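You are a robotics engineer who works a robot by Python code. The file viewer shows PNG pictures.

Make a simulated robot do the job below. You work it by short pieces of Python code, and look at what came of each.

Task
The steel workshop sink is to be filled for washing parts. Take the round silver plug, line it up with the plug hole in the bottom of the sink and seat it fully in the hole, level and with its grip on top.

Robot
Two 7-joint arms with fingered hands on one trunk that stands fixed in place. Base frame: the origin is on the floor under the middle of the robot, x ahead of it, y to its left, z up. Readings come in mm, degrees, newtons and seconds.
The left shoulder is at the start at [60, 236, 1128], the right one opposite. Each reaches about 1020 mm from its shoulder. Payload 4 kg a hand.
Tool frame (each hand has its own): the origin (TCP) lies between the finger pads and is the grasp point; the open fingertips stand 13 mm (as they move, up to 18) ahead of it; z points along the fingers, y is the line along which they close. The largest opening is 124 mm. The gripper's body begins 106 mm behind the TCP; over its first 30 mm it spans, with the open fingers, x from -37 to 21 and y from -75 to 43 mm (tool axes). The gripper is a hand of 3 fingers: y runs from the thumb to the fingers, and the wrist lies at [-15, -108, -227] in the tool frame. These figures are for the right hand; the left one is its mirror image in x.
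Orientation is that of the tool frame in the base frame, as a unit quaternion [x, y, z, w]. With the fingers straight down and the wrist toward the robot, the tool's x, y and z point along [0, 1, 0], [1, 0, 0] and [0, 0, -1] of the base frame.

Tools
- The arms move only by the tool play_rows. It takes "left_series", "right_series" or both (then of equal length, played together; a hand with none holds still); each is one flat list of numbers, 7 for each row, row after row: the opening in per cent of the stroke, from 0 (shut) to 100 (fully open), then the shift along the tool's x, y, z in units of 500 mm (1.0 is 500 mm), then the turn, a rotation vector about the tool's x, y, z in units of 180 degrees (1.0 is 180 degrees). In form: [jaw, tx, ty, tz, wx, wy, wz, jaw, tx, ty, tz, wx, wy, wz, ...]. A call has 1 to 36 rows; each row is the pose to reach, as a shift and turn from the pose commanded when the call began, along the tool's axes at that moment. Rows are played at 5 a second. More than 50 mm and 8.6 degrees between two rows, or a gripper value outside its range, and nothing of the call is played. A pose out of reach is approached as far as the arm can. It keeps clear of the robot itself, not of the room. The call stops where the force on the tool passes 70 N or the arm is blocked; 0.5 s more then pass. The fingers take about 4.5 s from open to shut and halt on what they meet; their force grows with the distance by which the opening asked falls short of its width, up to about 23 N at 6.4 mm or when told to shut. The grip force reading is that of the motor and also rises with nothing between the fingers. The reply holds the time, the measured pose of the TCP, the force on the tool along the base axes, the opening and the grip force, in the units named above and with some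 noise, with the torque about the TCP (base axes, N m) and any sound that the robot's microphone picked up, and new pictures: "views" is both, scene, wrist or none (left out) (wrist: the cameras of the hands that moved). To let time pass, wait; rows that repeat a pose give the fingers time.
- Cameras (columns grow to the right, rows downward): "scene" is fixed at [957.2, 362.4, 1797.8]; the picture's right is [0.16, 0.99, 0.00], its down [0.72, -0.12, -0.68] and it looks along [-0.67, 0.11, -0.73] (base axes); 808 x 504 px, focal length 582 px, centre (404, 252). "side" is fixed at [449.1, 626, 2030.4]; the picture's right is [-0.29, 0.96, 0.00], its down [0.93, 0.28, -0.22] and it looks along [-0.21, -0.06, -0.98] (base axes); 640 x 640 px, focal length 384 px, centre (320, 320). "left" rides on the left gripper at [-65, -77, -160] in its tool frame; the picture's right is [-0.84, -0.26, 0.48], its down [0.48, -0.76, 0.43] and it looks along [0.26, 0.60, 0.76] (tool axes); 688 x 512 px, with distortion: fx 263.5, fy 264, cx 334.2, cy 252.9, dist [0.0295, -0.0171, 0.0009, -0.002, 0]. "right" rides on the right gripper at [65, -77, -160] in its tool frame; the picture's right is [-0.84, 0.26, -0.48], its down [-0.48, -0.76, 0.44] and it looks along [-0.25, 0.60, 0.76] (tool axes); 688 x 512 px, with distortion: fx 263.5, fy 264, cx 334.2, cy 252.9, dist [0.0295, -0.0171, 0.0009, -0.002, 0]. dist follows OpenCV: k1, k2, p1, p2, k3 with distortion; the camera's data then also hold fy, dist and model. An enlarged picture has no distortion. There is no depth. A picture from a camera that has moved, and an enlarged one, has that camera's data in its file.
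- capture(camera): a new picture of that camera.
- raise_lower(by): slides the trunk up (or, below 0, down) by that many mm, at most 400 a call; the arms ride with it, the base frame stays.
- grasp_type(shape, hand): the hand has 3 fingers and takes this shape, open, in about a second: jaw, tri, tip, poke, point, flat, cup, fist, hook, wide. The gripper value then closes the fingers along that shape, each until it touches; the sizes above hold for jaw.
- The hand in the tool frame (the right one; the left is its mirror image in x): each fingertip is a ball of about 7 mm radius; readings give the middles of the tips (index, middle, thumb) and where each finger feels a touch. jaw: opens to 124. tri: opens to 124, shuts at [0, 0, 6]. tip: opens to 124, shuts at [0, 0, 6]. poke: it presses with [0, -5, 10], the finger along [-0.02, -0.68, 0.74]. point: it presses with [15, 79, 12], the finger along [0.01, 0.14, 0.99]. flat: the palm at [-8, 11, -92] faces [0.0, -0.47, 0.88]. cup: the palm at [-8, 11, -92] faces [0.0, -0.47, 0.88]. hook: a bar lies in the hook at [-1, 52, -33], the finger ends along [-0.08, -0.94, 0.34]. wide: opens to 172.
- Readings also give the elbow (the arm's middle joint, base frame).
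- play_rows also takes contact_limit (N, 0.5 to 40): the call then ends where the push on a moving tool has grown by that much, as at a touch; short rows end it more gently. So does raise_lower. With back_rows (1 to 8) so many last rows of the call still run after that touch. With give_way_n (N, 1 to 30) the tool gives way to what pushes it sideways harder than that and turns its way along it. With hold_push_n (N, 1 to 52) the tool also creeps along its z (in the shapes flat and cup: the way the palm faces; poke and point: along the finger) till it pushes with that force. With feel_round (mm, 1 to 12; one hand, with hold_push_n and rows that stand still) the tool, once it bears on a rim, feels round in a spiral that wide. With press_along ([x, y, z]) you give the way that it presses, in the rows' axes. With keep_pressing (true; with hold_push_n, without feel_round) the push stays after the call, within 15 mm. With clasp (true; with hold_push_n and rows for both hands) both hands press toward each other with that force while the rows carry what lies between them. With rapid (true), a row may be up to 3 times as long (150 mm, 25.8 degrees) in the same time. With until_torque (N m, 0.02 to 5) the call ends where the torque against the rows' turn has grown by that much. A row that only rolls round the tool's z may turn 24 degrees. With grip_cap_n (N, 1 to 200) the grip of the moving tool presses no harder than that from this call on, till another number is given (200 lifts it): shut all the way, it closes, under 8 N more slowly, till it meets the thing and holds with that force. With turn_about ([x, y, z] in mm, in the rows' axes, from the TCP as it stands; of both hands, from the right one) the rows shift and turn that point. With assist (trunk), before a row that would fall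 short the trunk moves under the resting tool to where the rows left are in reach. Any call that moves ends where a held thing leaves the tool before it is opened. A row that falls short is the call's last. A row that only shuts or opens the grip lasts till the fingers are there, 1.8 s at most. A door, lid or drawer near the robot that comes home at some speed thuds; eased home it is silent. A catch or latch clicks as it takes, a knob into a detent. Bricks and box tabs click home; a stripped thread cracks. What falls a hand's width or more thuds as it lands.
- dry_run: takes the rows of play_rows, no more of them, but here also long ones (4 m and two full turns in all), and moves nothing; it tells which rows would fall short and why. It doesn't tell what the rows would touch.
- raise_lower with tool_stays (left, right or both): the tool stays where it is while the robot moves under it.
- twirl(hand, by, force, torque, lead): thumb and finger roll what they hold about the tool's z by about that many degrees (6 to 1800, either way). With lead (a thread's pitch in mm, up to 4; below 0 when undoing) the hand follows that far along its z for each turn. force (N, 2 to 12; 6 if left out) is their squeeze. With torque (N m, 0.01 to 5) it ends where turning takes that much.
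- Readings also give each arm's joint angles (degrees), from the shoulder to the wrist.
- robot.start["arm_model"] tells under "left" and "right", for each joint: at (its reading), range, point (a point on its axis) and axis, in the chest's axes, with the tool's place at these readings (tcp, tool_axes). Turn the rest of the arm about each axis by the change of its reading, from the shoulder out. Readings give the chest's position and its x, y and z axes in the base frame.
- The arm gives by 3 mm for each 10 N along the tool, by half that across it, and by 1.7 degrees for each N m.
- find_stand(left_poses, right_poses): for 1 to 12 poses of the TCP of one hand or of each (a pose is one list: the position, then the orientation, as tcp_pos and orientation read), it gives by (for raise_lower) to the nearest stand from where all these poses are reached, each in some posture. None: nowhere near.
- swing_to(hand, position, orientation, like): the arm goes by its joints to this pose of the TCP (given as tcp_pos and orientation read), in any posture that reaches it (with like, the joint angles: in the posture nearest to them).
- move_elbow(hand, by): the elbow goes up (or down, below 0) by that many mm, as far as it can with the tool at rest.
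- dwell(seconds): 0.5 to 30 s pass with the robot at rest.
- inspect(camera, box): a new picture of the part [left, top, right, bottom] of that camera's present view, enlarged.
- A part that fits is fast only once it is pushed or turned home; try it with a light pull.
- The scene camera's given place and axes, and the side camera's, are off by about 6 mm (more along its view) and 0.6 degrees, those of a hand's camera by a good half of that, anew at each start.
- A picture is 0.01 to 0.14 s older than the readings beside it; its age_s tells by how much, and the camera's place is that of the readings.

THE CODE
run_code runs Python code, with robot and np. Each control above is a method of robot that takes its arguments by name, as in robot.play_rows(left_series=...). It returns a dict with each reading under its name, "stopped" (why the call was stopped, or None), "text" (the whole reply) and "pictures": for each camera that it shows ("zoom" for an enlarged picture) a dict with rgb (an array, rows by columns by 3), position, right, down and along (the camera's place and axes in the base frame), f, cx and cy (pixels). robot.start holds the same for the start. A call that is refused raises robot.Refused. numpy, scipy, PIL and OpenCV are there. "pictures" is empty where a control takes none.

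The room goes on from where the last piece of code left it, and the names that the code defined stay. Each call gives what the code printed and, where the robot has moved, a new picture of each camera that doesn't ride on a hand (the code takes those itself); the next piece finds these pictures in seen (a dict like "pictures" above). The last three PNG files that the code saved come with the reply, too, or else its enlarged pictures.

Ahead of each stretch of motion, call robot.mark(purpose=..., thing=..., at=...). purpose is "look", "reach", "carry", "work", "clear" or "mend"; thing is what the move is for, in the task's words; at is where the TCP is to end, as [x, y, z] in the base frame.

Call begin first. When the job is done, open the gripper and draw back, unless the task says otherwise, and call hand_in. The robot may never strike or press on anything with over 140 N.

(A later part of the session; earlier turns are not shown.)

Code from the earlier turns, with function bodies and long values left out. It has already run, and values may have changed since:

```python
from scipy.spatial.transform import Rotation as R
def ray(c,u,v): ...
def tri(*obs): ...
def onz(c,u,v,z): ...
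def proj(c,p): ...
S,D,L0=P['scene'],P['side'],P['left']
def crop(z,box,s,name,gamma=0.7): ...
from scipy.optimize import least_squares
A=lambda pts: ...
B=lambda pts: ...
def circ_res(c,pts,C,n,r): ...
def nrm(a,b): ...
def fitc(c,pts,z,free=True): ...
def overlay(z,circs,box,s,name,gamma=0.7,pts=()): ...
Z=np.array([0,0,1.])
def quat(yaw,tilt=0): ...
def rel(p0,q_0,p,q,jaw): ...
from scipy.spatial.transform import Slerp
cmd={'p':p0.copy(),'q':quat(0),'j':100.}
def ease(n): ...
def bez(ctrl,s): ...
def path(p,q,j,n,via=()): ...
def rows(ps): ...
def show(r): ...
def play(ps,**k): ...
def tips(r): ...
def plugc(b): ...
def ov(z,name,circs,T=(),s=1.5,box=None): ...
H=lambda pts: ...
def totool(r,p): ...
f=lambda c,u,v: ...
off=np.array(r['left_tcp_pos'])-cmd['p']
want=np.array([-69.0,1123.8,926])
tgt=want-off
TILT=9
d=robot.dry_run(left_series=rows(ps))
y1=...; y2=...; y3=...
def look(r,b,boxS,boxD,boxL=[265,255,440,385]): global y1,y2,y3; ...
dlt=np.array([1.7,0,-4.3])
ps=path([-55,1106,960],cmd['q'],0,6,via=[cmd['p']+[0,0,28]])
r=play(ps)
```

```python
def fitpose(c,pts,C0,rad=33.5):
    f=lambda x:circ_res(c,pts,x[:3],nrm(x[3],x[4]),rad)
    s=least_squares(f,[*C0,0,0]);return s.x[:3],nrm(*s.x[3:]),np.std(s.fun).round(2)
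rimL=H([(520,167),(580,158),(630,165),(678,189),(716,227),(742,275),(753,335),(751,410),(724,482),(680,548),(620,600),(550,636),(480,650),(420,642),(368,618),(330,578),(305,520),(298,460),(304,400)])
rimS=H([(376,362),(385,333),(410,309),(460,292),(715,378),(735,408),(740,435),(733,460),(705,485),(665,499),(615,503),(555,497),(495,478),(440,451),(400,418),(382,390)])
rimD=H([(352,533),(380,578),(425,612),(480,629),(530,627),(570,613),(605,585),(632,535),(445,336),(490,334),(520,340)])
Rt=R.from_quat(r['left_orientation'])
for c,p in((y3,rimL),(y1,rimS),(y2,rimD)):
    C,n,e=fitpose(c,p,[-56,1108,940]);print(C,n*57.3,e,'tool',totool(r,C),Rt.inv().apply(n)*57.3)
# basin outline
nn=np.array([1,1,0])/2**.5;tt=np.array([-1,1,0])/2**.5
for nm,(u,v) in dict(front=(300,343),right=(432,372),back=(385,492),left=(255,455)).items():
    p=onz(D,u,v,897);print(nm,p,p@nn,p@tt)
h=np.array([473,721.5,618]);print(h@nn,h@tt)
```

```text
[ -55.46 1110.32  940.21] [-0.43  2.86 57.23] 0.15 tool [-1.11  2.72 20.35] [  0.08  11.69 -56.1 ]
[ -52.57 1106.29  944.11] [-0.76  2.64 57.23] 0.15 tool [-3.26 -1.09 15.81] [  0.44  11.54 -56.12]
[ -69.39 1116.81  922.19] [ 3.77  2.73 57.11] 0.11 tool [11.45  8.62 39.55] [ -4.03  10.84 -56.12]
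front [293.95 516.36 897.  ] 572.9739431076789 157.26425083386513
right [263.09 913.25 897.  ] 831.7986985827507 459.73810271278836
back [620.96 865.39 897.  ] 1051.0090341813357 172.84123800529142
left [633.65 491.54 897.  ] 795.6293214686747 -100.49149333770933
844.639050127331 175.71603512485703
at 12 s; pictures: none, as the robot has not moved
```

```python
Ctool=np.array([-1,1.3,19.5]);qH=quat(55,11.7)
tgt=np.array([473,721.5,678])-R.from_quat(qH).apply(Ctool);print(tgt)
NT=lambda n,t,z:n*nn+t*tt+z*Z
def path_arc(p,q,j,n,via=()):
    ss=np.linspace(0,1,400);pp=np.array([bez([cmd['p'],*via,p],s) for s in ss])
    L=np.r_[0,np.cumsum(np.linalg.norm(np.diff(pp,axis=0),axis=1))];L/=L[-1]
    sl=Slerp([0,1],R.from_quat([cmd['q'],q]))
    return [(bez([cmd['p'],*via,p],np.interp(s,L,ss)),sl(min(s,1)).as_quat(),cmd['j']+(j-cmd['j'])*(i+1)/n) for i,s in enumerate(ease(n))]
ps=path_arc(tgt,qH,0,30,via=[NT(720,400,1040),NT(810,176,1010)])
for p,q,j in ps[::2]: print(round(p@nn),round(p@tt),round(p[2]))
d=robot.dry_run(left_series=rows(ps));print(d['text'])
ok=all(p[2]>945 for p,q,j in ps if p@tt>400)
if ok and d['text'].startswith('every row'):
    robot.mark(purpose='carry',thing='round silver plug',at=[float(x) for x in tgt])
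    r=play(ps)
    look(r,None,[470,385,610,475],[305,378,385,458],[265,255,485,420])
```

```text
[469.18 717.79 696.83]
743 819 960
742 801 964
741 765 970
740 714 978
740 649 987
742 573 995
749 490 998
760 403 991
776 320 968
796 252 924
813 208 864
825 187 804
833 179 753
837 176 717
839 176 699
every row is in reach
left fingertips at the last pose, as now bent (base frame): [[485.0, 725.0, 697.0], [471.0, 736.0, 696.0], [463.0, 707.0, 686.0]]
time: 18.5
left_tcp_pos: [468.9, 715.4, 698.4]
left_orientation: [0.3, 0.949, 0.095, 0.032]
left_wrist_force: [-0.8, 0.9, -1.1]
left_wrist_torque: [0.03, -0.02, 0.02]
left_opening: 16.9
left_grasp_force: 15.6
left_shape: jaw
left_fingertips: [[-8.3, 15.3, 4.2], [8.9, 16.9, 5.1], [-0.2, -13.5, 7.9]]
left_touch: [[-5.1, 13.7, 4.7], [6.7, 14.4, 3.9], [-2.3, -3.7, -2.3]]
left_joint angles: [79.3, 55.4, 33.4, 105.6, 18.2, -46.9, -48.9]
left_elbow: [145.9, 618.6, 1197.7]
left joints allow a turn about the tool's z of: [220.0, -290.0]
trunk travel left (down, up): [-491.0, 99.0]
chest position: [1.7, 2.8, 1127.8]
[[484.8  723.57 697.37]
 [471.73 734.89 696.74]
 [462.39 705.73 687.97]]
at 18 s; pictures: scene, side, a.png, b.png, c.png
```

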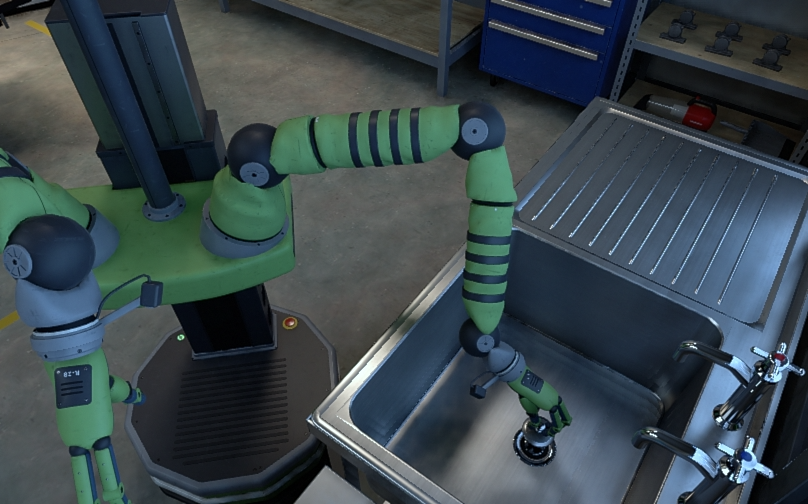

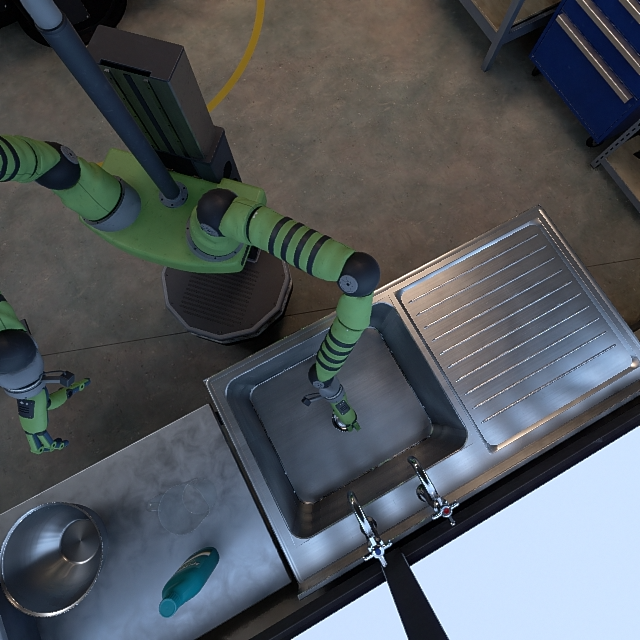

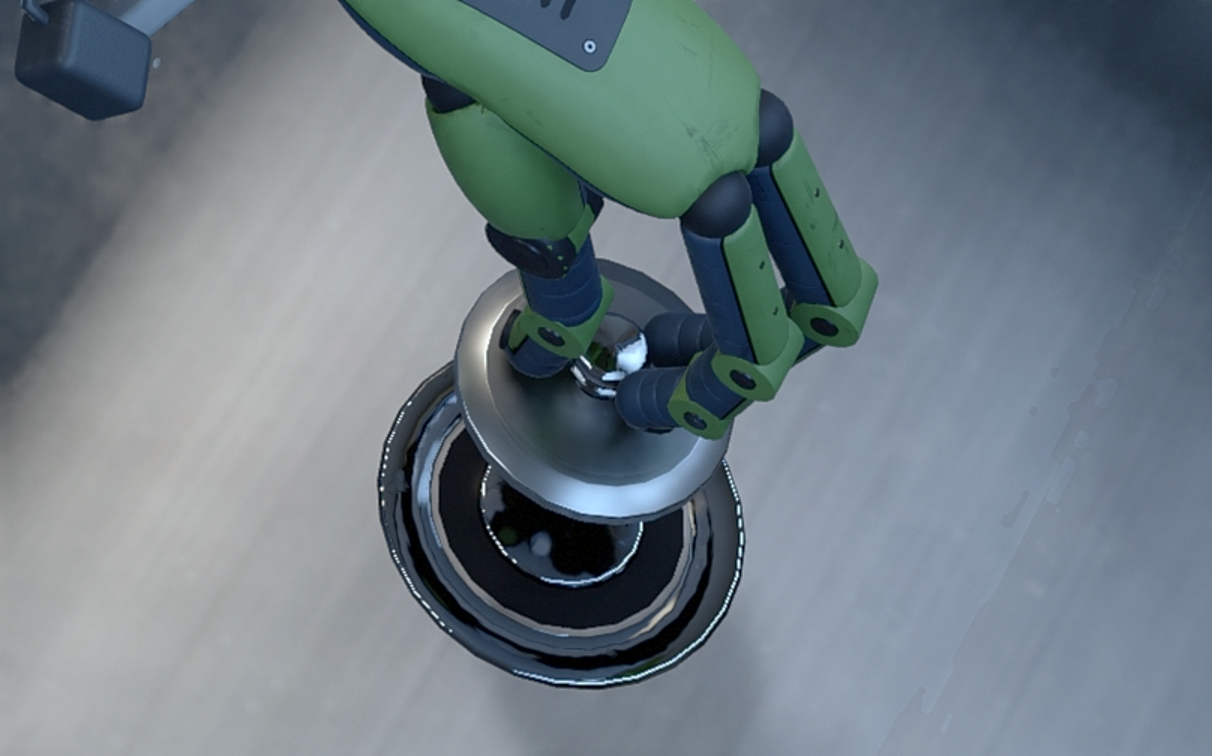

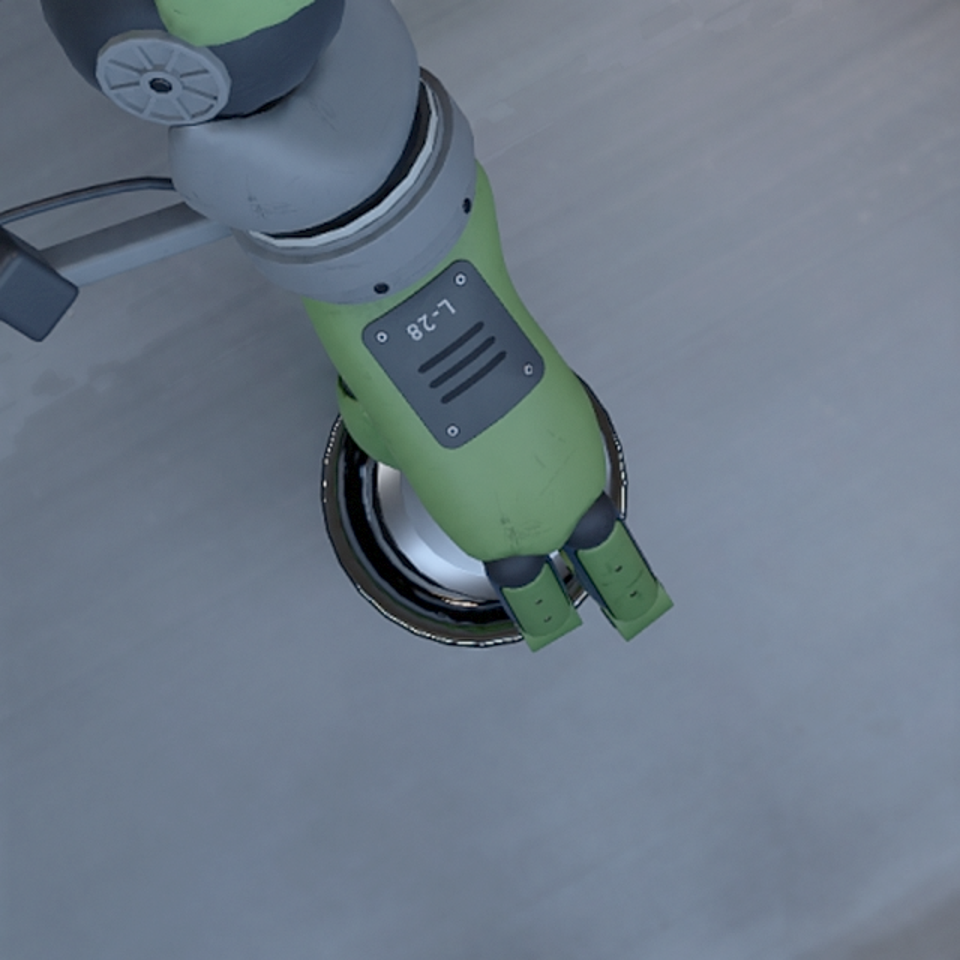

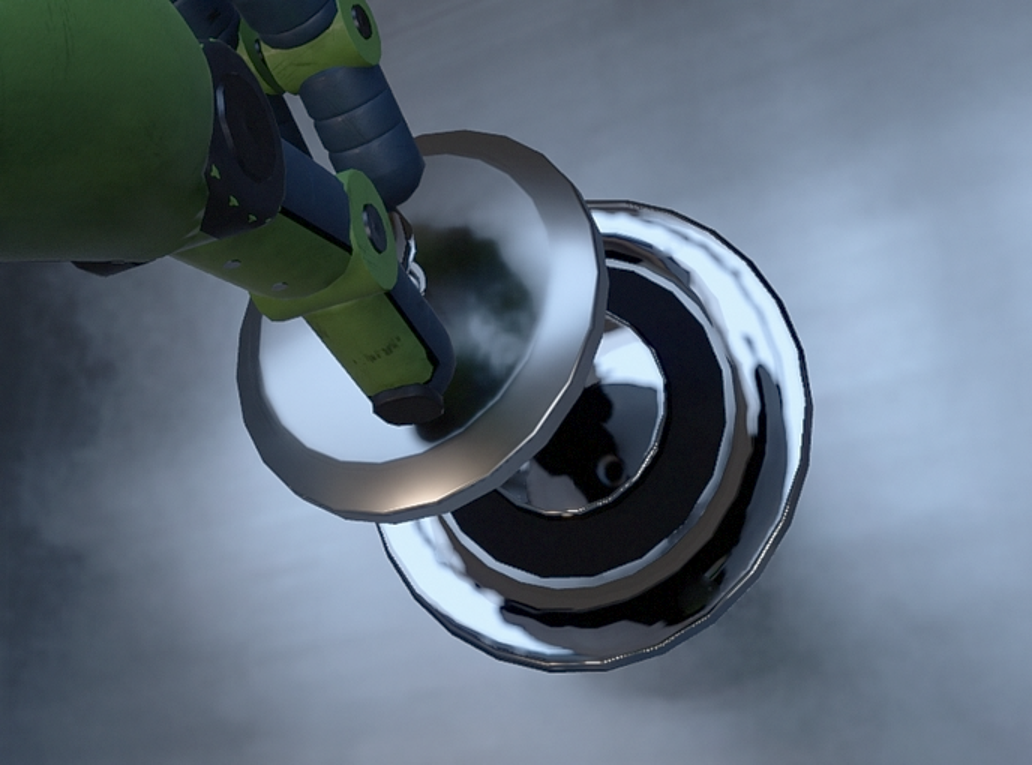

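```python
pL=H([(416,137),(462,130),(505,135),(543,153),(575,186),(594,225),(600,272),(597,330),(574,385),(540,437),(493,478),(438,505),(383,515),(333,510),(293,491),(262,458),(243,415),(237,372),(240,330)])
hL=H([(590,200),(635,201),(690,217),(740,250),(780,295),(804,350),(814,415),(806,480),(786,535),(752,588),(708,630),(655,658),(605,670),(550,671),(497,660),(450,634),(412,595),(386,550)])
pS=H([(455,355),(462,322),(480,293),(512,271),(600,258),(635,267),(668,286),(694,312),(727,445),(712,475),(685,500),(650,514),(610,518),(568,510),(525,489),(488,457),(466,420),(457,388)])
hS=H([(452,361),(416,388),(391,427),(378,475),(381,520),(397,568),(428,615),(470,652),(520,677),(575,688),(630,683),(675,665),(715,630),(738,585),(746,535),(738,485)])
hD=H([(338,416),(324,455),(321,497),(330,545),(356,590),(392,623),(435,642),(480,647),(520,641),(627,495),(623,447),(606,407),(582,376)])
pD=H([(378,465),(378,495),(388,530),(408,562),(438,586),(470,597),(495,600),(610,470)])
for c,p in((y3,pL),(y1,pS)):
    C,n,e=fitpose(c,p,[473,720,680]);print('plug',C,n*57.3,e,totool(r,C))
for c,p in((y3,hL),(y1,hS)):
    C,n,e=fitpose(c,p,[473,720,618],45.5);print('hole',C,n*57.3,e)
# joint fit with a small shift for each camera
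def shifted(c,s): d=dict(c);d['position']=c['position']+s;return d
def res(x):
    Cp,Ch,rp,rh=x[:3],x[3:6],x[6],x[7];n=nrm(x[8],x[9]);o=[]
    for i,(c,p,h_) in enumerate(((y3,pL,hL),(y1,pS,hS),(y2,pD,hD))):
        s=x[10+3*i:13+3*i];cc=shifted(c,s)
        o+=[e/.2 for e in circ_res(cc,p,Cp,n,rp)+circ_res(cc,h_,Ch,Z,rh)]+list(s/(2 if i==0 else 7))
    return o
s=least_squares(res,[473,720,680,473,721,618,33.5,45.5,0,0]+[0]*9);x=s.x
print('plug',x[:3],'hole',x[3:6],'radii',x[6:8],'tilt',x[8:10]*57.3,x[10:])
Cp,Ch=x[:3].copy(),x[3:6].copy()
iL=H([(610,260),(640,266),(682,291),(715,332),(733,385),(733,440),(715,495),(682,540),(640,572),(590,588),(540,588),(495,571),(460,543)])
cL=H([(610,312),(640,333),(661,368),(666,410),(658,450),(634,488),(600,510),(565,517),(525,510)])
for c,p in((y3,iL),(y3,cL)):
  for dz in (-6,-3,0,3,6): print(dz,fitc(shifted(c,x[10:13]),p,Ch[2]+dz,False))
```

```text
plug [471.14 720.37 675.49] [ 1.41  1.06 57.27] 0.14 [ 1.11  0.68 23.52]
plug [470.91 718.95 682.98] [ 1.15  0.46 57.29] 0.2 [ 0.46  0.91 15.92]
hole [476.36 719.89 617.3 ] [-0.04  0.   57.3 ] 0.12
hole [473.69 720.78 618.95] [ 0.4  -1.63 57.28] 0.09
plug [470.54 720.78 675.67] hole [475.77 720.59 617.05] radii [33.56 45.65] tilt [1.56 0.91] [-0.64  0.24  0.43  1.74  0.19 -2.41  6.15 -3.15 -2.81]
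-6 (array([475.98, 724.08,  33.07,   0.  ,   0.  ]), np.float64(0.08))
-3 (array([475.75, 722.32,  32.63,   0.  ,   0.  ]), np.float64(0.08))
0 (array([475.52, 720.57,  32.2 ,   0.  ,   0.  ]), np.float64(0.08))
3 (array([475.29, 718.82,  31.76,   0.  ,   0.  ]), np.float64(0.08))
6 (array([475.06, 717.06,  31.32,   0.  ,   0.  ]), np.float64(0.07))
-6 (array([476.18, 725.39,  21.24,   0.  ,   0.  ]), np.float64(0.21))
-3 (array([475.95, 723.61,  20.96,   0.  ,   0.  ]), np.float64(0.21))
0 (array([475.72, 721.84,  20.68,   0.  ,   0.  ]), np.float64(0.21))
3 (array([475.49, 720.07,  20.4 ,   0.  ,   0.  ]), np.float64(0.21))
6 (array([475.26, 718.3 ,  20.12,   0.  ,   0.  ]), np.float64(0.2))
at 18 s; pictures: none, as the robot has not moved
```

```python
n=nrm(x[8],x[9]);ax=np.cross(n,Z);dR=R.from_rotvec(ax)
arm=R.from_quat(cmd['q']).apply([0,1,21])
tgt=cmd['p']+arm-dR.apply(arm)+np.array([5.1,-0.2,-39])
qn=(dR*R.from_quat(cmd['q'])).as_quat();print(tgt)
robot.mark(purpose='carry',thing='round silver plug',at=[float(v) for v in tgt])
r=play(path(tgt,qn,0,7))
look(r,None,[486,408,586,474],[320,393,370,443],[285,255,435,385])
```

```text
[473.73 717.27 657.67]
time: 20.3
left_tcp_pos: [472.5, 713.7, 657.8]
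left_orientation: [0.299, 0.947, 0.107, 0.04]
left_wrist_force: [-0.6, 0.3, 0.7]
left_wrist_torque: [-0.01, -0.01, -0.01]
left_opening: 16.9
left_grasp_force: 15.5
left_shape: jaw
left_fingertips: [[-8.3, 15.3, 4.2], [8.9, 16.9, 5.1], [-0.2, -13.5, 7.9]]
left_touch: [[-4.8, 12.9, 4.1], [6.9, 14.0, 3.8], [-2.2, -4.2, -1.6]]
left_joint angles: [79.7, 61.7, 33.3, 101.9, 12.7, -49.0, -47.6]
left_elbow: [146.2, 624.3, 1155.2]
left joints allow a turn about the tool's z of: [220.0, -320.0]
trunk travel left (down, up): [-491.0, 99.0]
chest position: [1.8, 2.8, 1127.8]
[[488.42 721.89 657.28]
 [475.37 733.22 656.56]
 [466.23 704.22 647.05]]
at 20 s; pictures: scene, side, a.png, b.png, c.png
```

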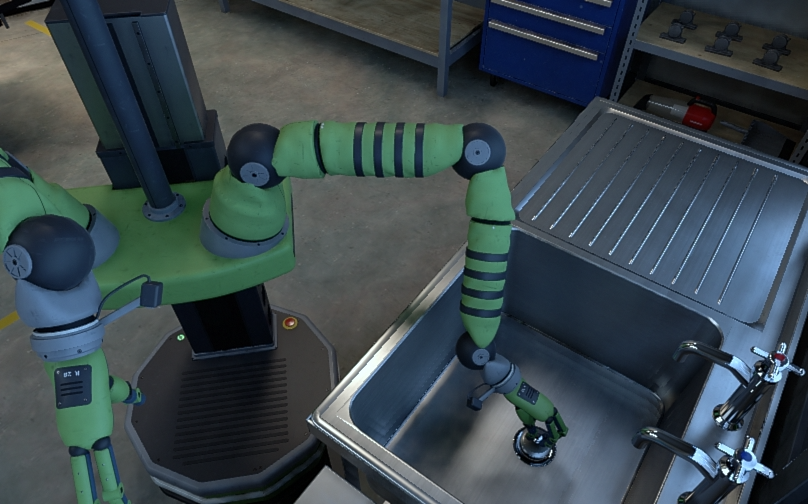

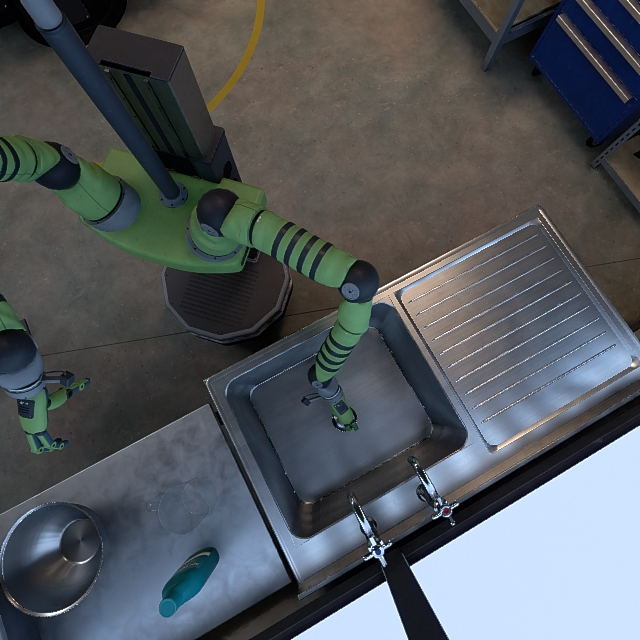

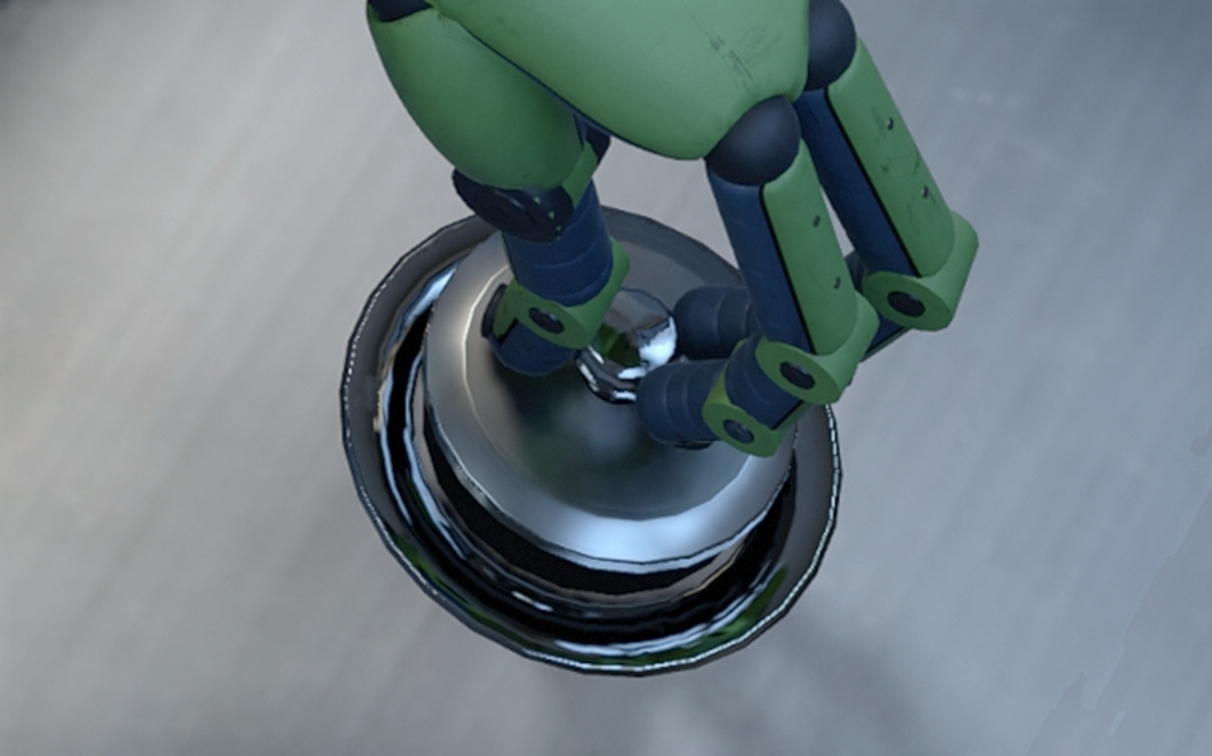

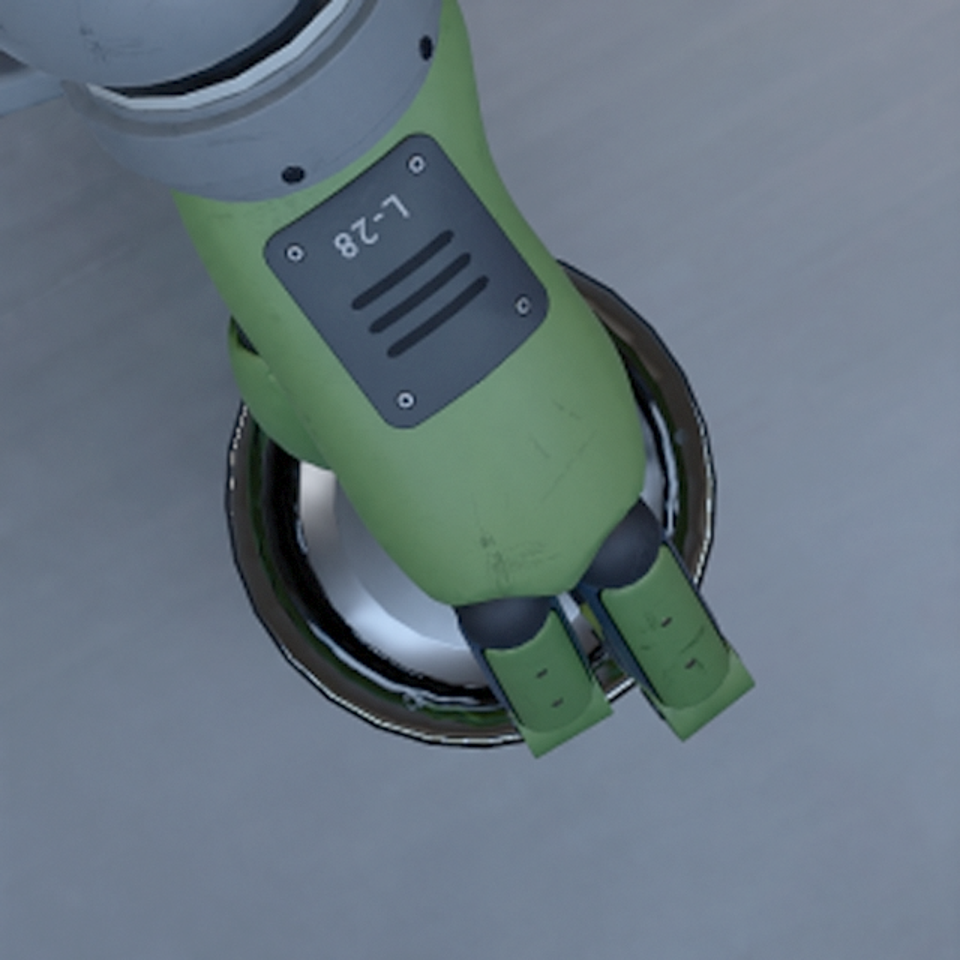

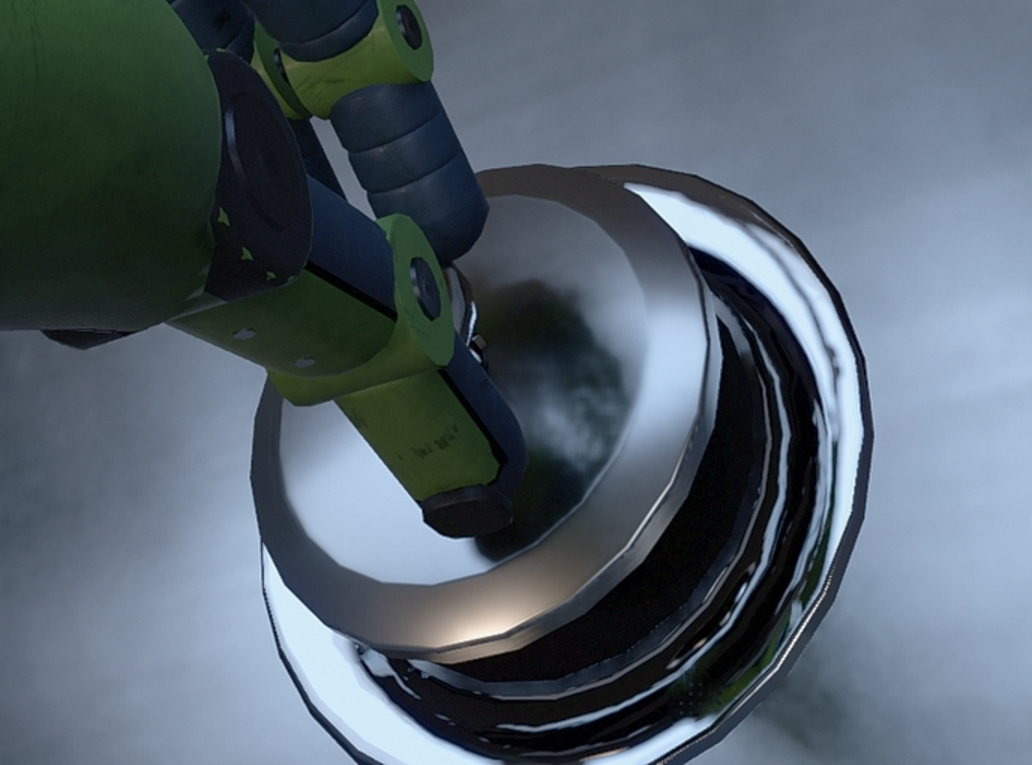

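```python
pL=H([(480,172),(537,164),(590,171),(637,196),(676,234),(700,280),(710,340),(705,412),(677,480),(634,545),(575,597),(505,637),(435,652),(373,646),(320,622),(282,582),(258,527),(250,470),(255,415)])
hL=H([(580,167),(637,164),(697,176),(750,201),(800,240),(840,295),(864,360),(874,435),(865,515),(840,590),(800,655),(750,712),(690,753),(350,755),(310,710),(278,650),(263,585)])
pS=H([(424,365),(432,310),(458,265),(497,233),(610,217),(660,233),(705,255),(795,455),(778,497),(745,533),(700,556),(645,564),(585,556),(530,533),(480,492),(443,442),(428,402)])
hS=H([(472,214),(440,227),(400,258),(370,295),(349,342),(340,395),(343,445),(360,500),(390,552),(430,598),(475,632),(525,658),(580,672),(640,676),(692,668),(740,648),(780,618),(812,580),(835,530),(843,475),(836,420)])
hD=H([(243,402),(228,450),(224,500),(234,565),(258,623),(298,675),(345,714),(400,738),(460,747),(520,743),(702,578),(715,520),(715,460),(701,400),(670,345),(622,293),(565,262)])
pD=H([(300,470),(299,510),(310,565),(337,617),(378,658),(425,682),(470,689),(664,490),(657,458)])
def joint(x0):
    s=least_squares(res,x0+[33.5,45.5,0,0]+[0]*9);x=s.x
    print('plug',x[:3],'hole',x[3:6],'diff',x[3:6]-x[:3],'radii',x[6:8],'tilt',x[8:10]*57.3,x[10:],np.std(s.fun));return x
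x=joint([475,720,637,475,721,618])
```

```text
plug [476.61 720.48 637.19] hole [476.7  719.76 618.  ] diff [  0.08  -0.73 -19.19] radii [33.65 45.6 ] tilt [-0.16  1.29] [-0.75  0.31  0.65  2.12 -0.27 -2.22  7.09 -3.56 -5.68] 1.2502430944860787
at 20 s; pictures: none, as the robot has not moved
```

```python
pc=cmd['p'].copy();r_hover=r
ps=[(pc+np.array([0.1,-0.6,0])*min(1,dz/5)-dz*Z,cmd['q'],0) for dz in (2,4.5,7,9,10.5,11.5,12.5,13.5,14.5,15.5,16.5,17.5,18.5,19.5)]
robot.mark(purpose='work',thing='round silver plug into the plug hole',at=[473.8,716.7,642])
r=play(ps,contact_limit=5)
look(r,None,[486,408,586,474],[320,393,370,443],[285,255,435,385])
```

```text
time: 23.7
left_tcp_pos: [472.9, 714.5, 642.7]
left_orientation: [0.299, 0.947, 0.107, 0.04]
left_wrist_force: [-0.1, 0.7, -0.5]
left_wrist_torque: [-0.01, 0.01, -0.03]
left_opening: 17.6
left_grasp_force: 22.7
left_shape: jaw
left_fingertips: [[-7.1, 15.0, 3.1], [9.8, 17.7, 3.8], [-0.2, -13.5, 7.9]]
left_touch: [[-5.9, 11.9, 3.2], [5.9, 14.7, 3.7], [-2.0, -4.3, -2.2]]
left_joint angles: [79.3, 63.6, 32.5, 100.3, 11.4, -49.2, -46.8]
left_elbow: [148.9, 626.2, 1141.6]
left joints allow a turn about the tool's z of: [220.0, -320.0]
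trunk travel left (down, up): [-491.0, 99.0]
chest position: [1.8, 2.8, 1127.7]
stopped in row 14 (left hand): the force on the tool changed by as much as was asked; the commanded pose now lies on the row's line, as far along as the tool got
[[487.51 722.94 643.17]
 [475.3  734.94 642.9 ]
 [466.63 705.02 631.95]]
at 24 s; pictures: scene, side, a.png, b.png, c.png
```

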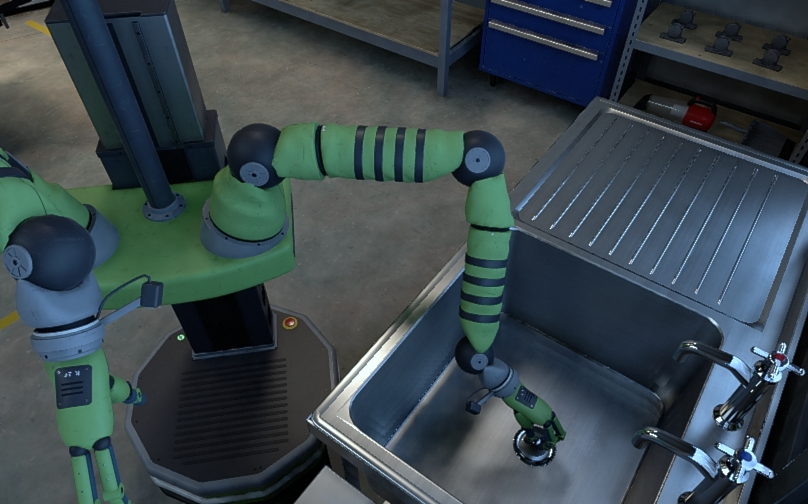

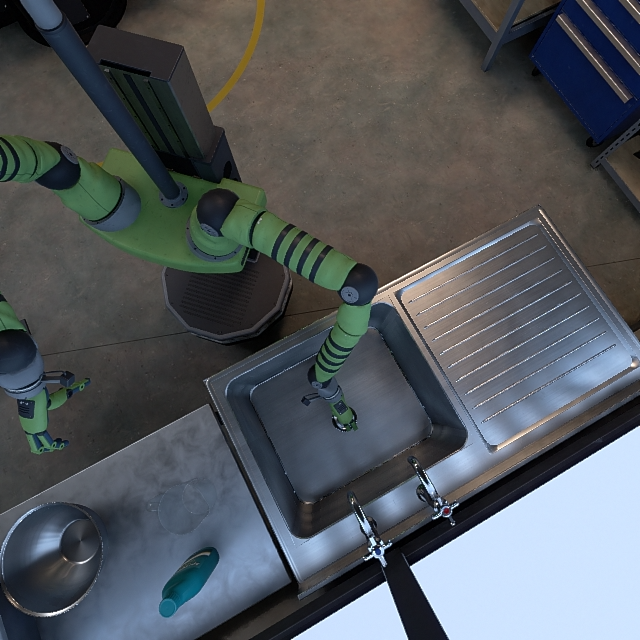

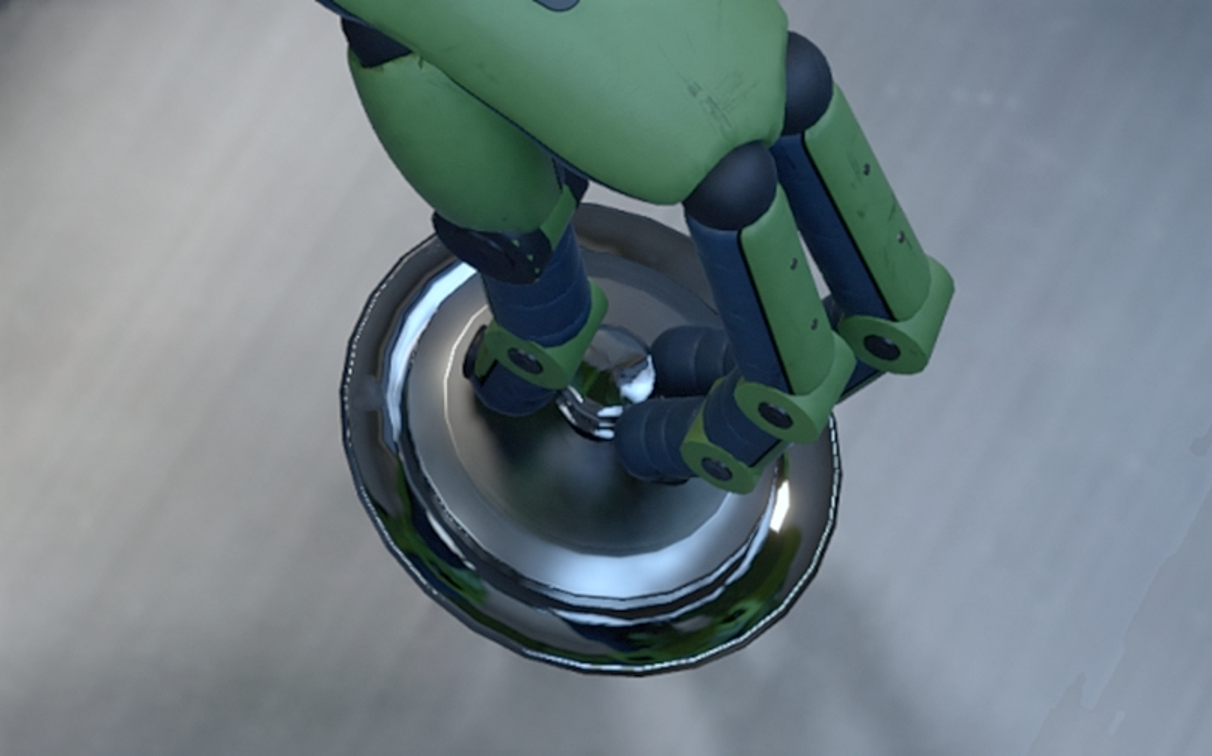

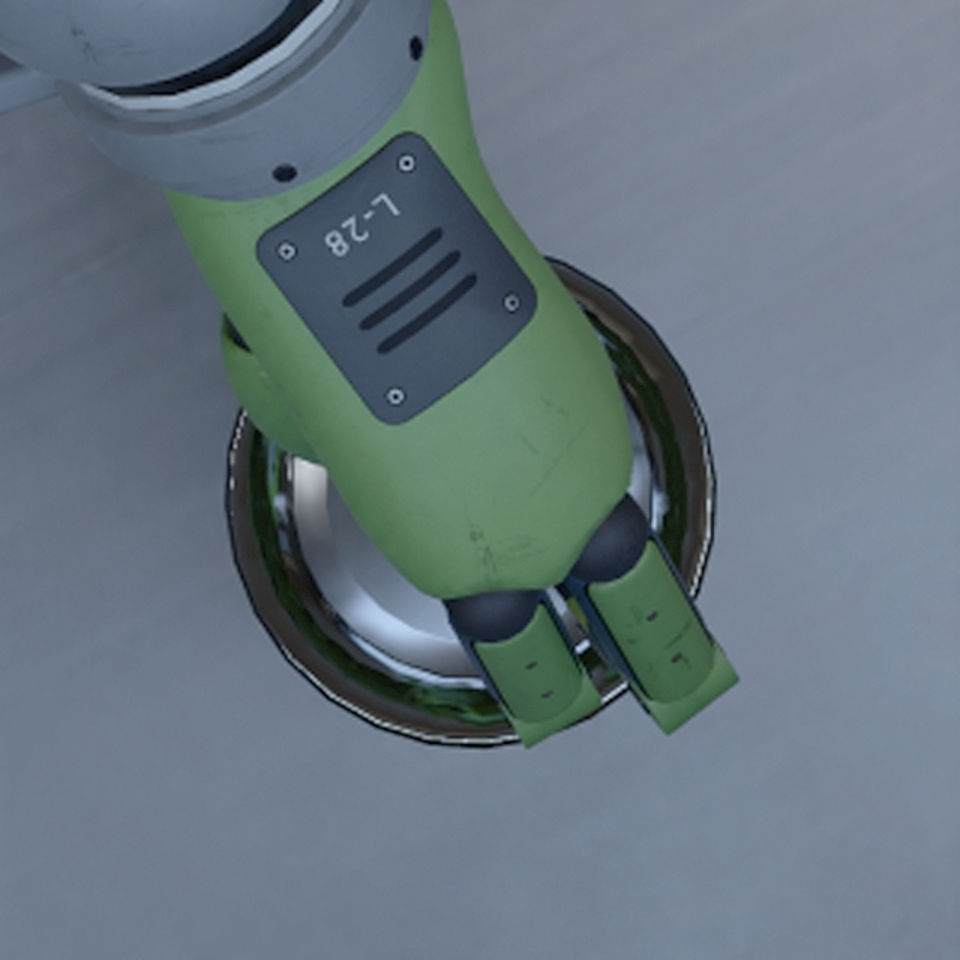

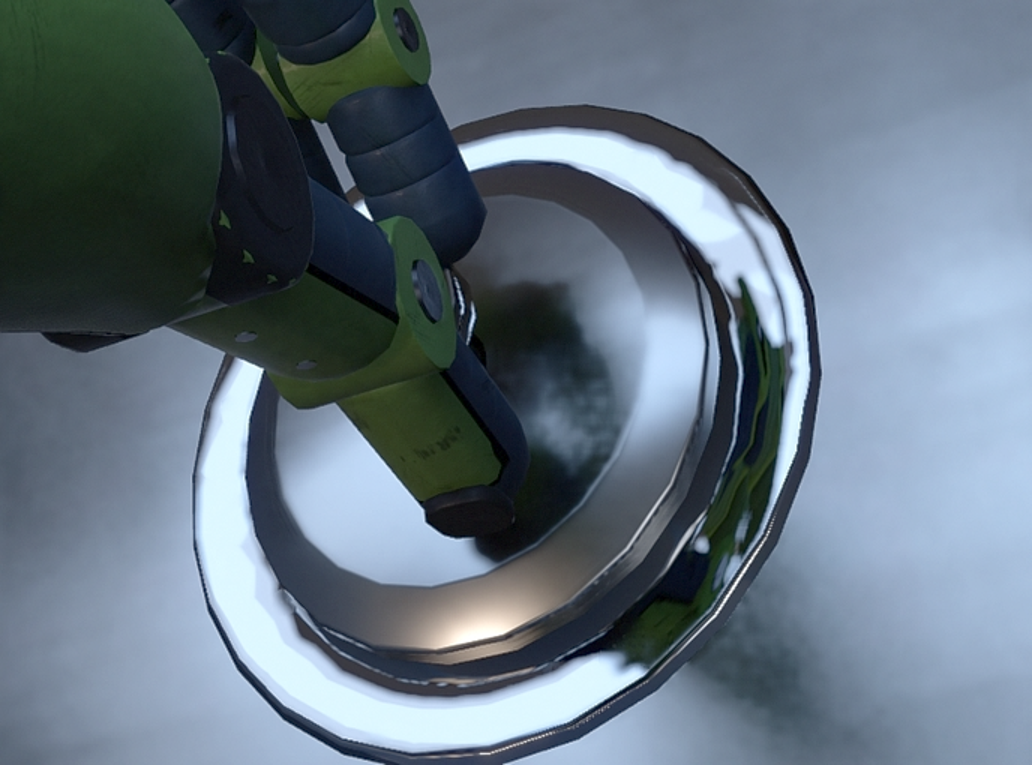

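```python
pL=H([(475,172),(533,164),(586,171),(634,196),(673,234),(697,280),(707,340),(702,412),(675,480),(631,547),(572,599),(503,638),(432,652),(370,646),(318,622),(280,582),(255,527),(247,470),(252,415)])
hL=H([(452,130),(520,108),(585,104),(645,113),(700,138),(750,176),(790,232),(814,297),(822,372),(812,455),(778,542),(728,622),(660,688),(582,738),(500,764),(345,755),(283,720),(237,670),(207,605),(193,540),(193,470),(206,405)])
pS=H([(408,400),(415,347),(440,302),(476,272),(590,252),(640,266),(685,290),(773,490),(755,533),(722,568),(678,591),(625,598),(565,591),(510,568),(460,527),(425,478),(411,438)])
pD=H([(291,462),(291,505),(302,558),(329,610),(370,650),(417,673),(462,680),(651,490),(645,450)])
x=joint([475,720,622,475,721,618])
down=[float(v) for v in R.from_quat(cmd['q']).inv().apply(-Z)]
if np.linalg.norm((x[3:6]-x[:3])[:2])<2:
    robot.mark(purpose='work',thing='round silver plug into the plug hole',at=[473,714.5,641])
    r=play([(cmd['p'],cmd['q'],0)]*8,hold_push_n=12,press_along=down)
    look(r,None,[486,408,586,474],[320,393,370,443],[285,255,435,385])
```

```text
plug [476.53 718.99 621.55] hole [476.82 719.32 617.5 ] diff [ 0.29  0.33 -4.04] radii [33.59 45.71] tilt [-0.01  0.72] [-0.81  0.43  0.44  2.72 -1.08 -1.82  7.22 -4.15 -3.51] 0.9373615679462457
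time: 25.5
left_tcp_pos: [473.4, 714.1, 640.9]
left_orientation: [0.298, 0.948, 0.108, 0.04]
left_wrist_force: [-1.4, -2.0, 10.7]
left_mean force: [-1.51, -1.69, 10.27]
left_wrist_torque: [-0.07, 0.0, -0.01]
left_opening: 18.2
left_grasp_force: 23.3
left_shape: jaw
left_fingertips: [[-7.1, 15.0, 3.1], [9.8, 17.7, 3.8], [-0.2, -13.5, 7.9]]
left_touch: [[-5.4, 12.1, 2.5], [6.1, 14.1, 3.1], [-2.8, -7.2, 0.4]]
left_joint angles: [79.1, 63.8, 32.3, 100.0, 11.2, -49.2, -46.5]
left_elbow: [149.2, 623.0, 1142.6]
left joints allow a turn about the tool's z of: [220.0, -320.0]
trunk travel left (down, up): [-491.0, 99.0]
chest position: [1.9, 1.2, 1127.8]
[[487.99 722.58 641.39]
 [475.74 734.55 641.13]
 [467.17 704.62 630.13]]
at 26 s; pictures: scene, side, a.png, b.png, c.png
```

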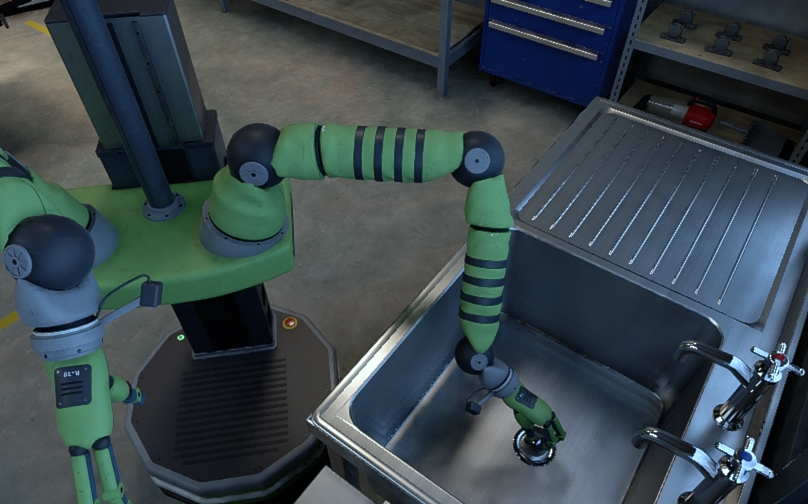

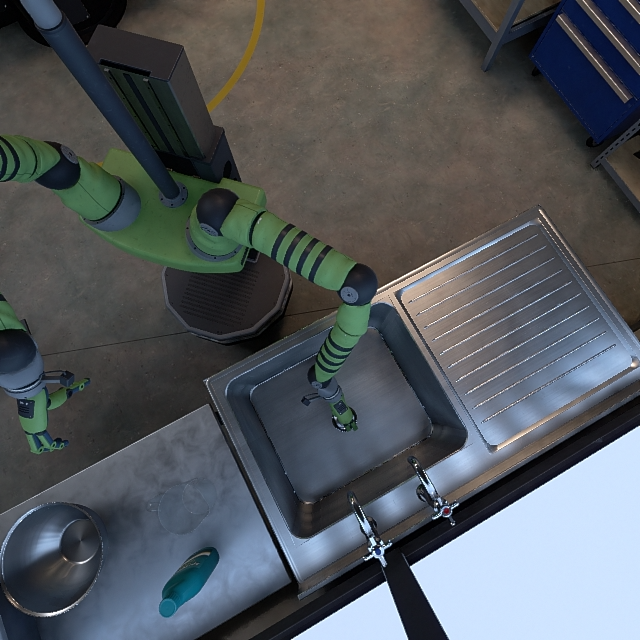

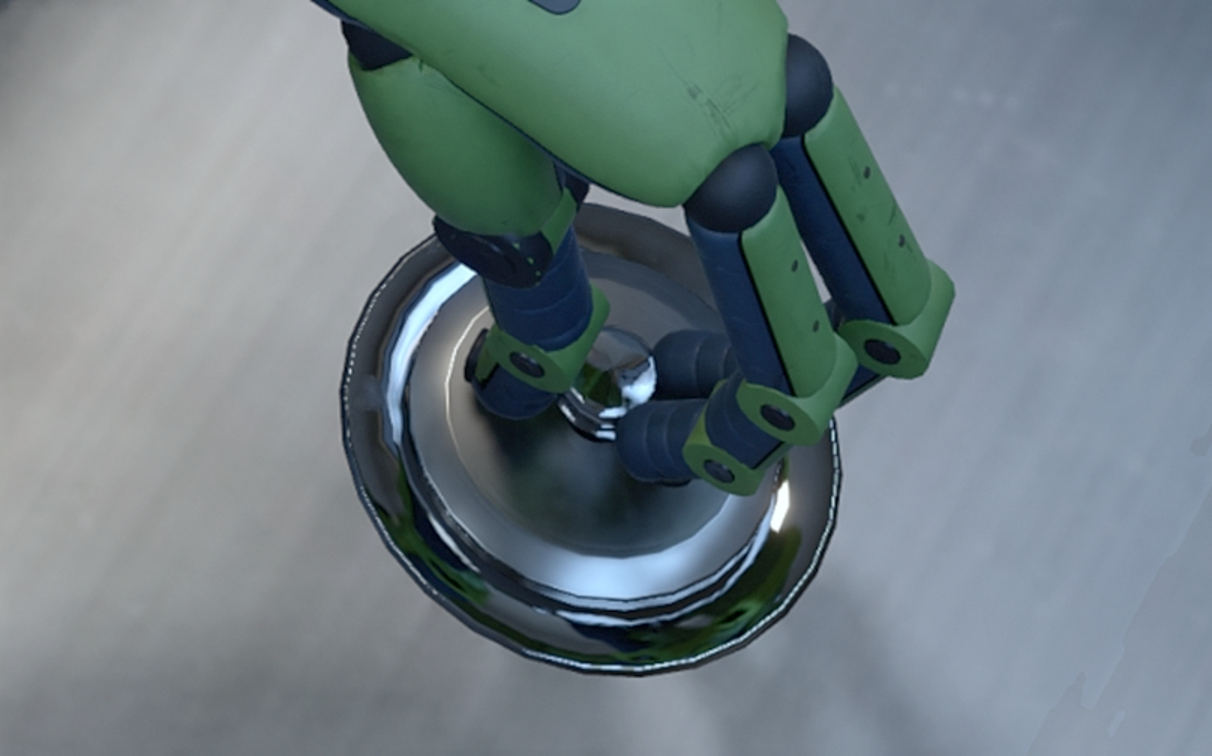

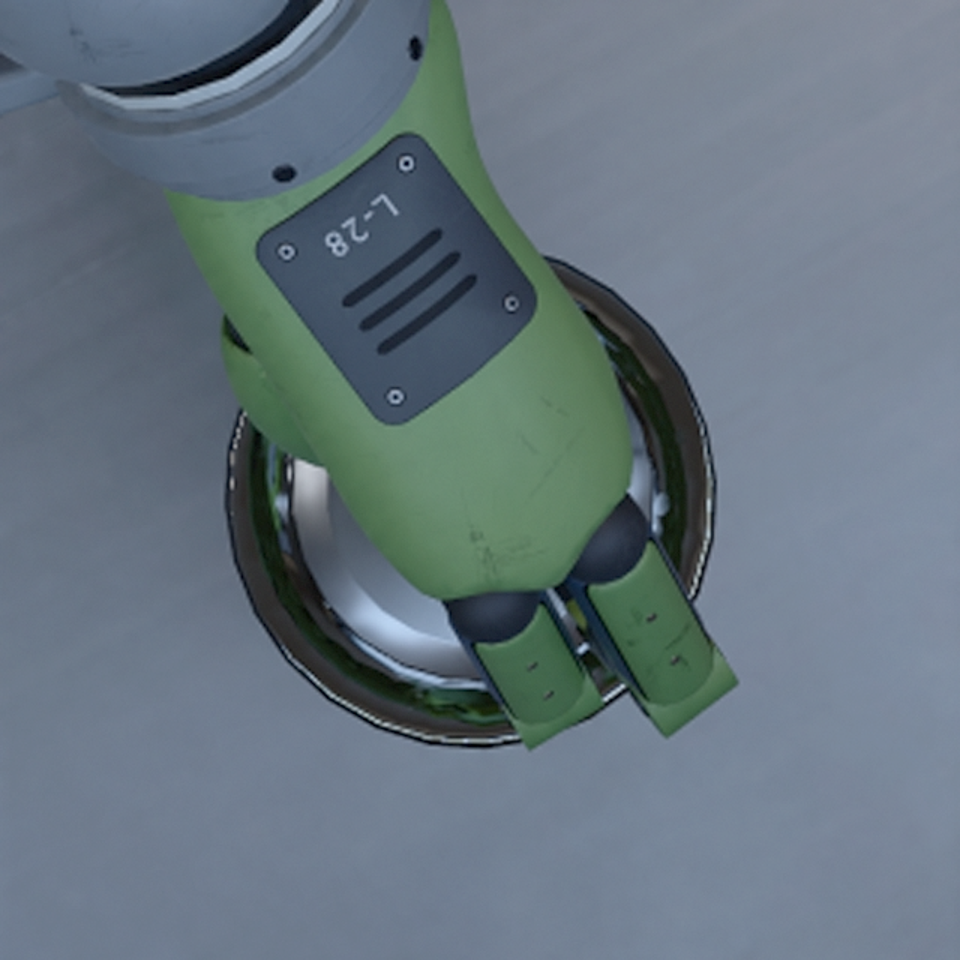

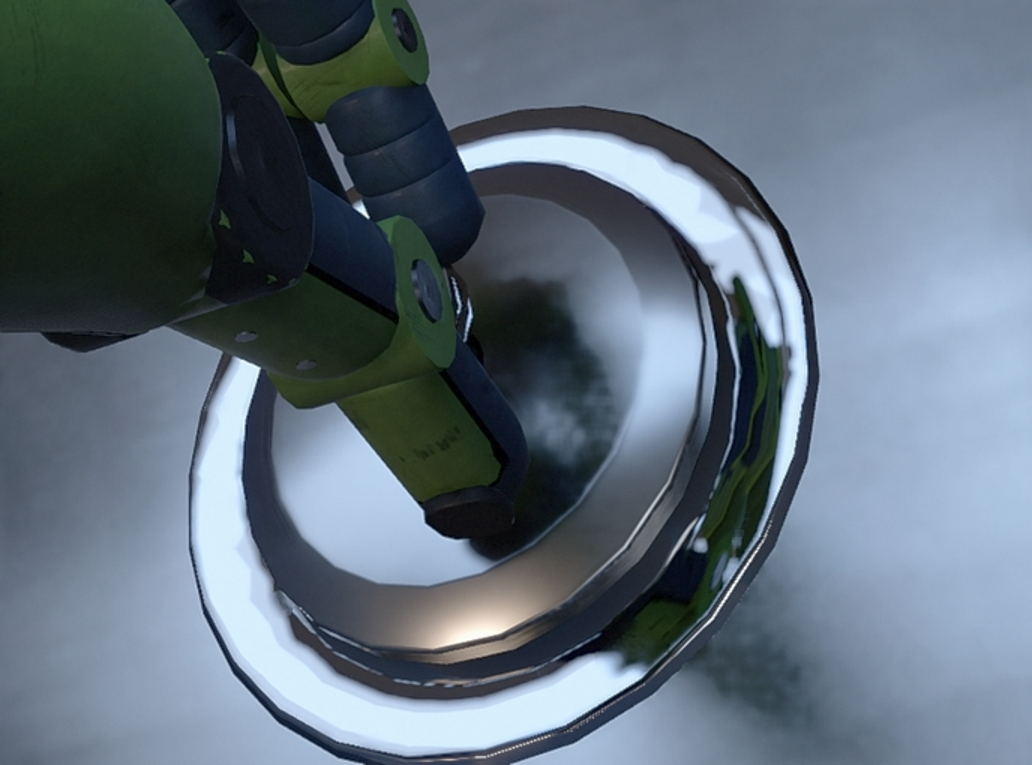

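```python
pc=cmd['p'].copy();qc=cmd['q']
end=NT(745,190,1010)
ps=[(pc+1.8*Z,qc,0),(pc+3.3*Z,qc,0),(pc+3.3*Z,qc,21)]
ctrl=[pc+3.3*Z,pc+180*Z,end]
for i,s in enumerate(ease(16)):
    ps.append((bez(ctrl,s),qc,21+(0,1,4)[i] if i<3 else min(70,25+4*(i-2))))
d=robot.dry_run(left_series=rows(ps));print(d['text'])
if d['text'].startswith('every row'):
    robot.mark(purpose='clear',thing='round silver plug',at=[float(v) for v in end])
    r=play(ps)
    y1=robot.inspect(camera='scene',box=[486,408,586,474])['pictures']['zoom']
    y2=robot.inspect(camera='side',box=[320,393,370,443])['pictures']['zoom']
    c=robot.capture(camera='left')['pictures']['left'];u,v=proj(c,np.array([476,720,620.]))[0]
    y3=robot.inspect(camera='left',box=[int(u-52),int(v-40),int(u+52),int(v+40)])['pictures']['zoom']
    for z,n in ((y1,'a.png'),(y2,'b.png'),(y3,'c.png')): ov(z,n,[])
```

```text
every row is in reach
left fingertips at the last pose, as now bent (base frame): [[407.0, 670.0, 1003.0], [395.0, 681.0, 1003.0], [387.0, 653.0, 992.0]]
time: 30.5
left_tcp_pos: [391.8, 662.1, 1003.7]
left_orientation: [0.298, 0.948, 0.107, 0.039]
left_wrist_force: [0.3, -0.8, 0.4]
left_wrist_torque: [0.04, 0.0, -0.01]
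left_opening: 86.0
left_grasp_force: 0.1
left_shape: jaw
left_fingertips: [[-7.6, 50.0, 5.0], [9.2, 50.7, 5.4], [1.1, -51.6, 4.4]]
left_joint angles: [89.6, 1.7, 41.0, 131.5, 31.7, -23.0, -37.5]
left_elbow: [84.3, 410.5, 1487.5]
left joints allow a turn about the tool's z of: [10.0, -280.0]
trunk travel left (down, up): [-491.0, 99.0]
chest position: [1.8, 1.4, 1129.6]
at 31 s; pictures: scene, side, a.png, b.png, c.png
```

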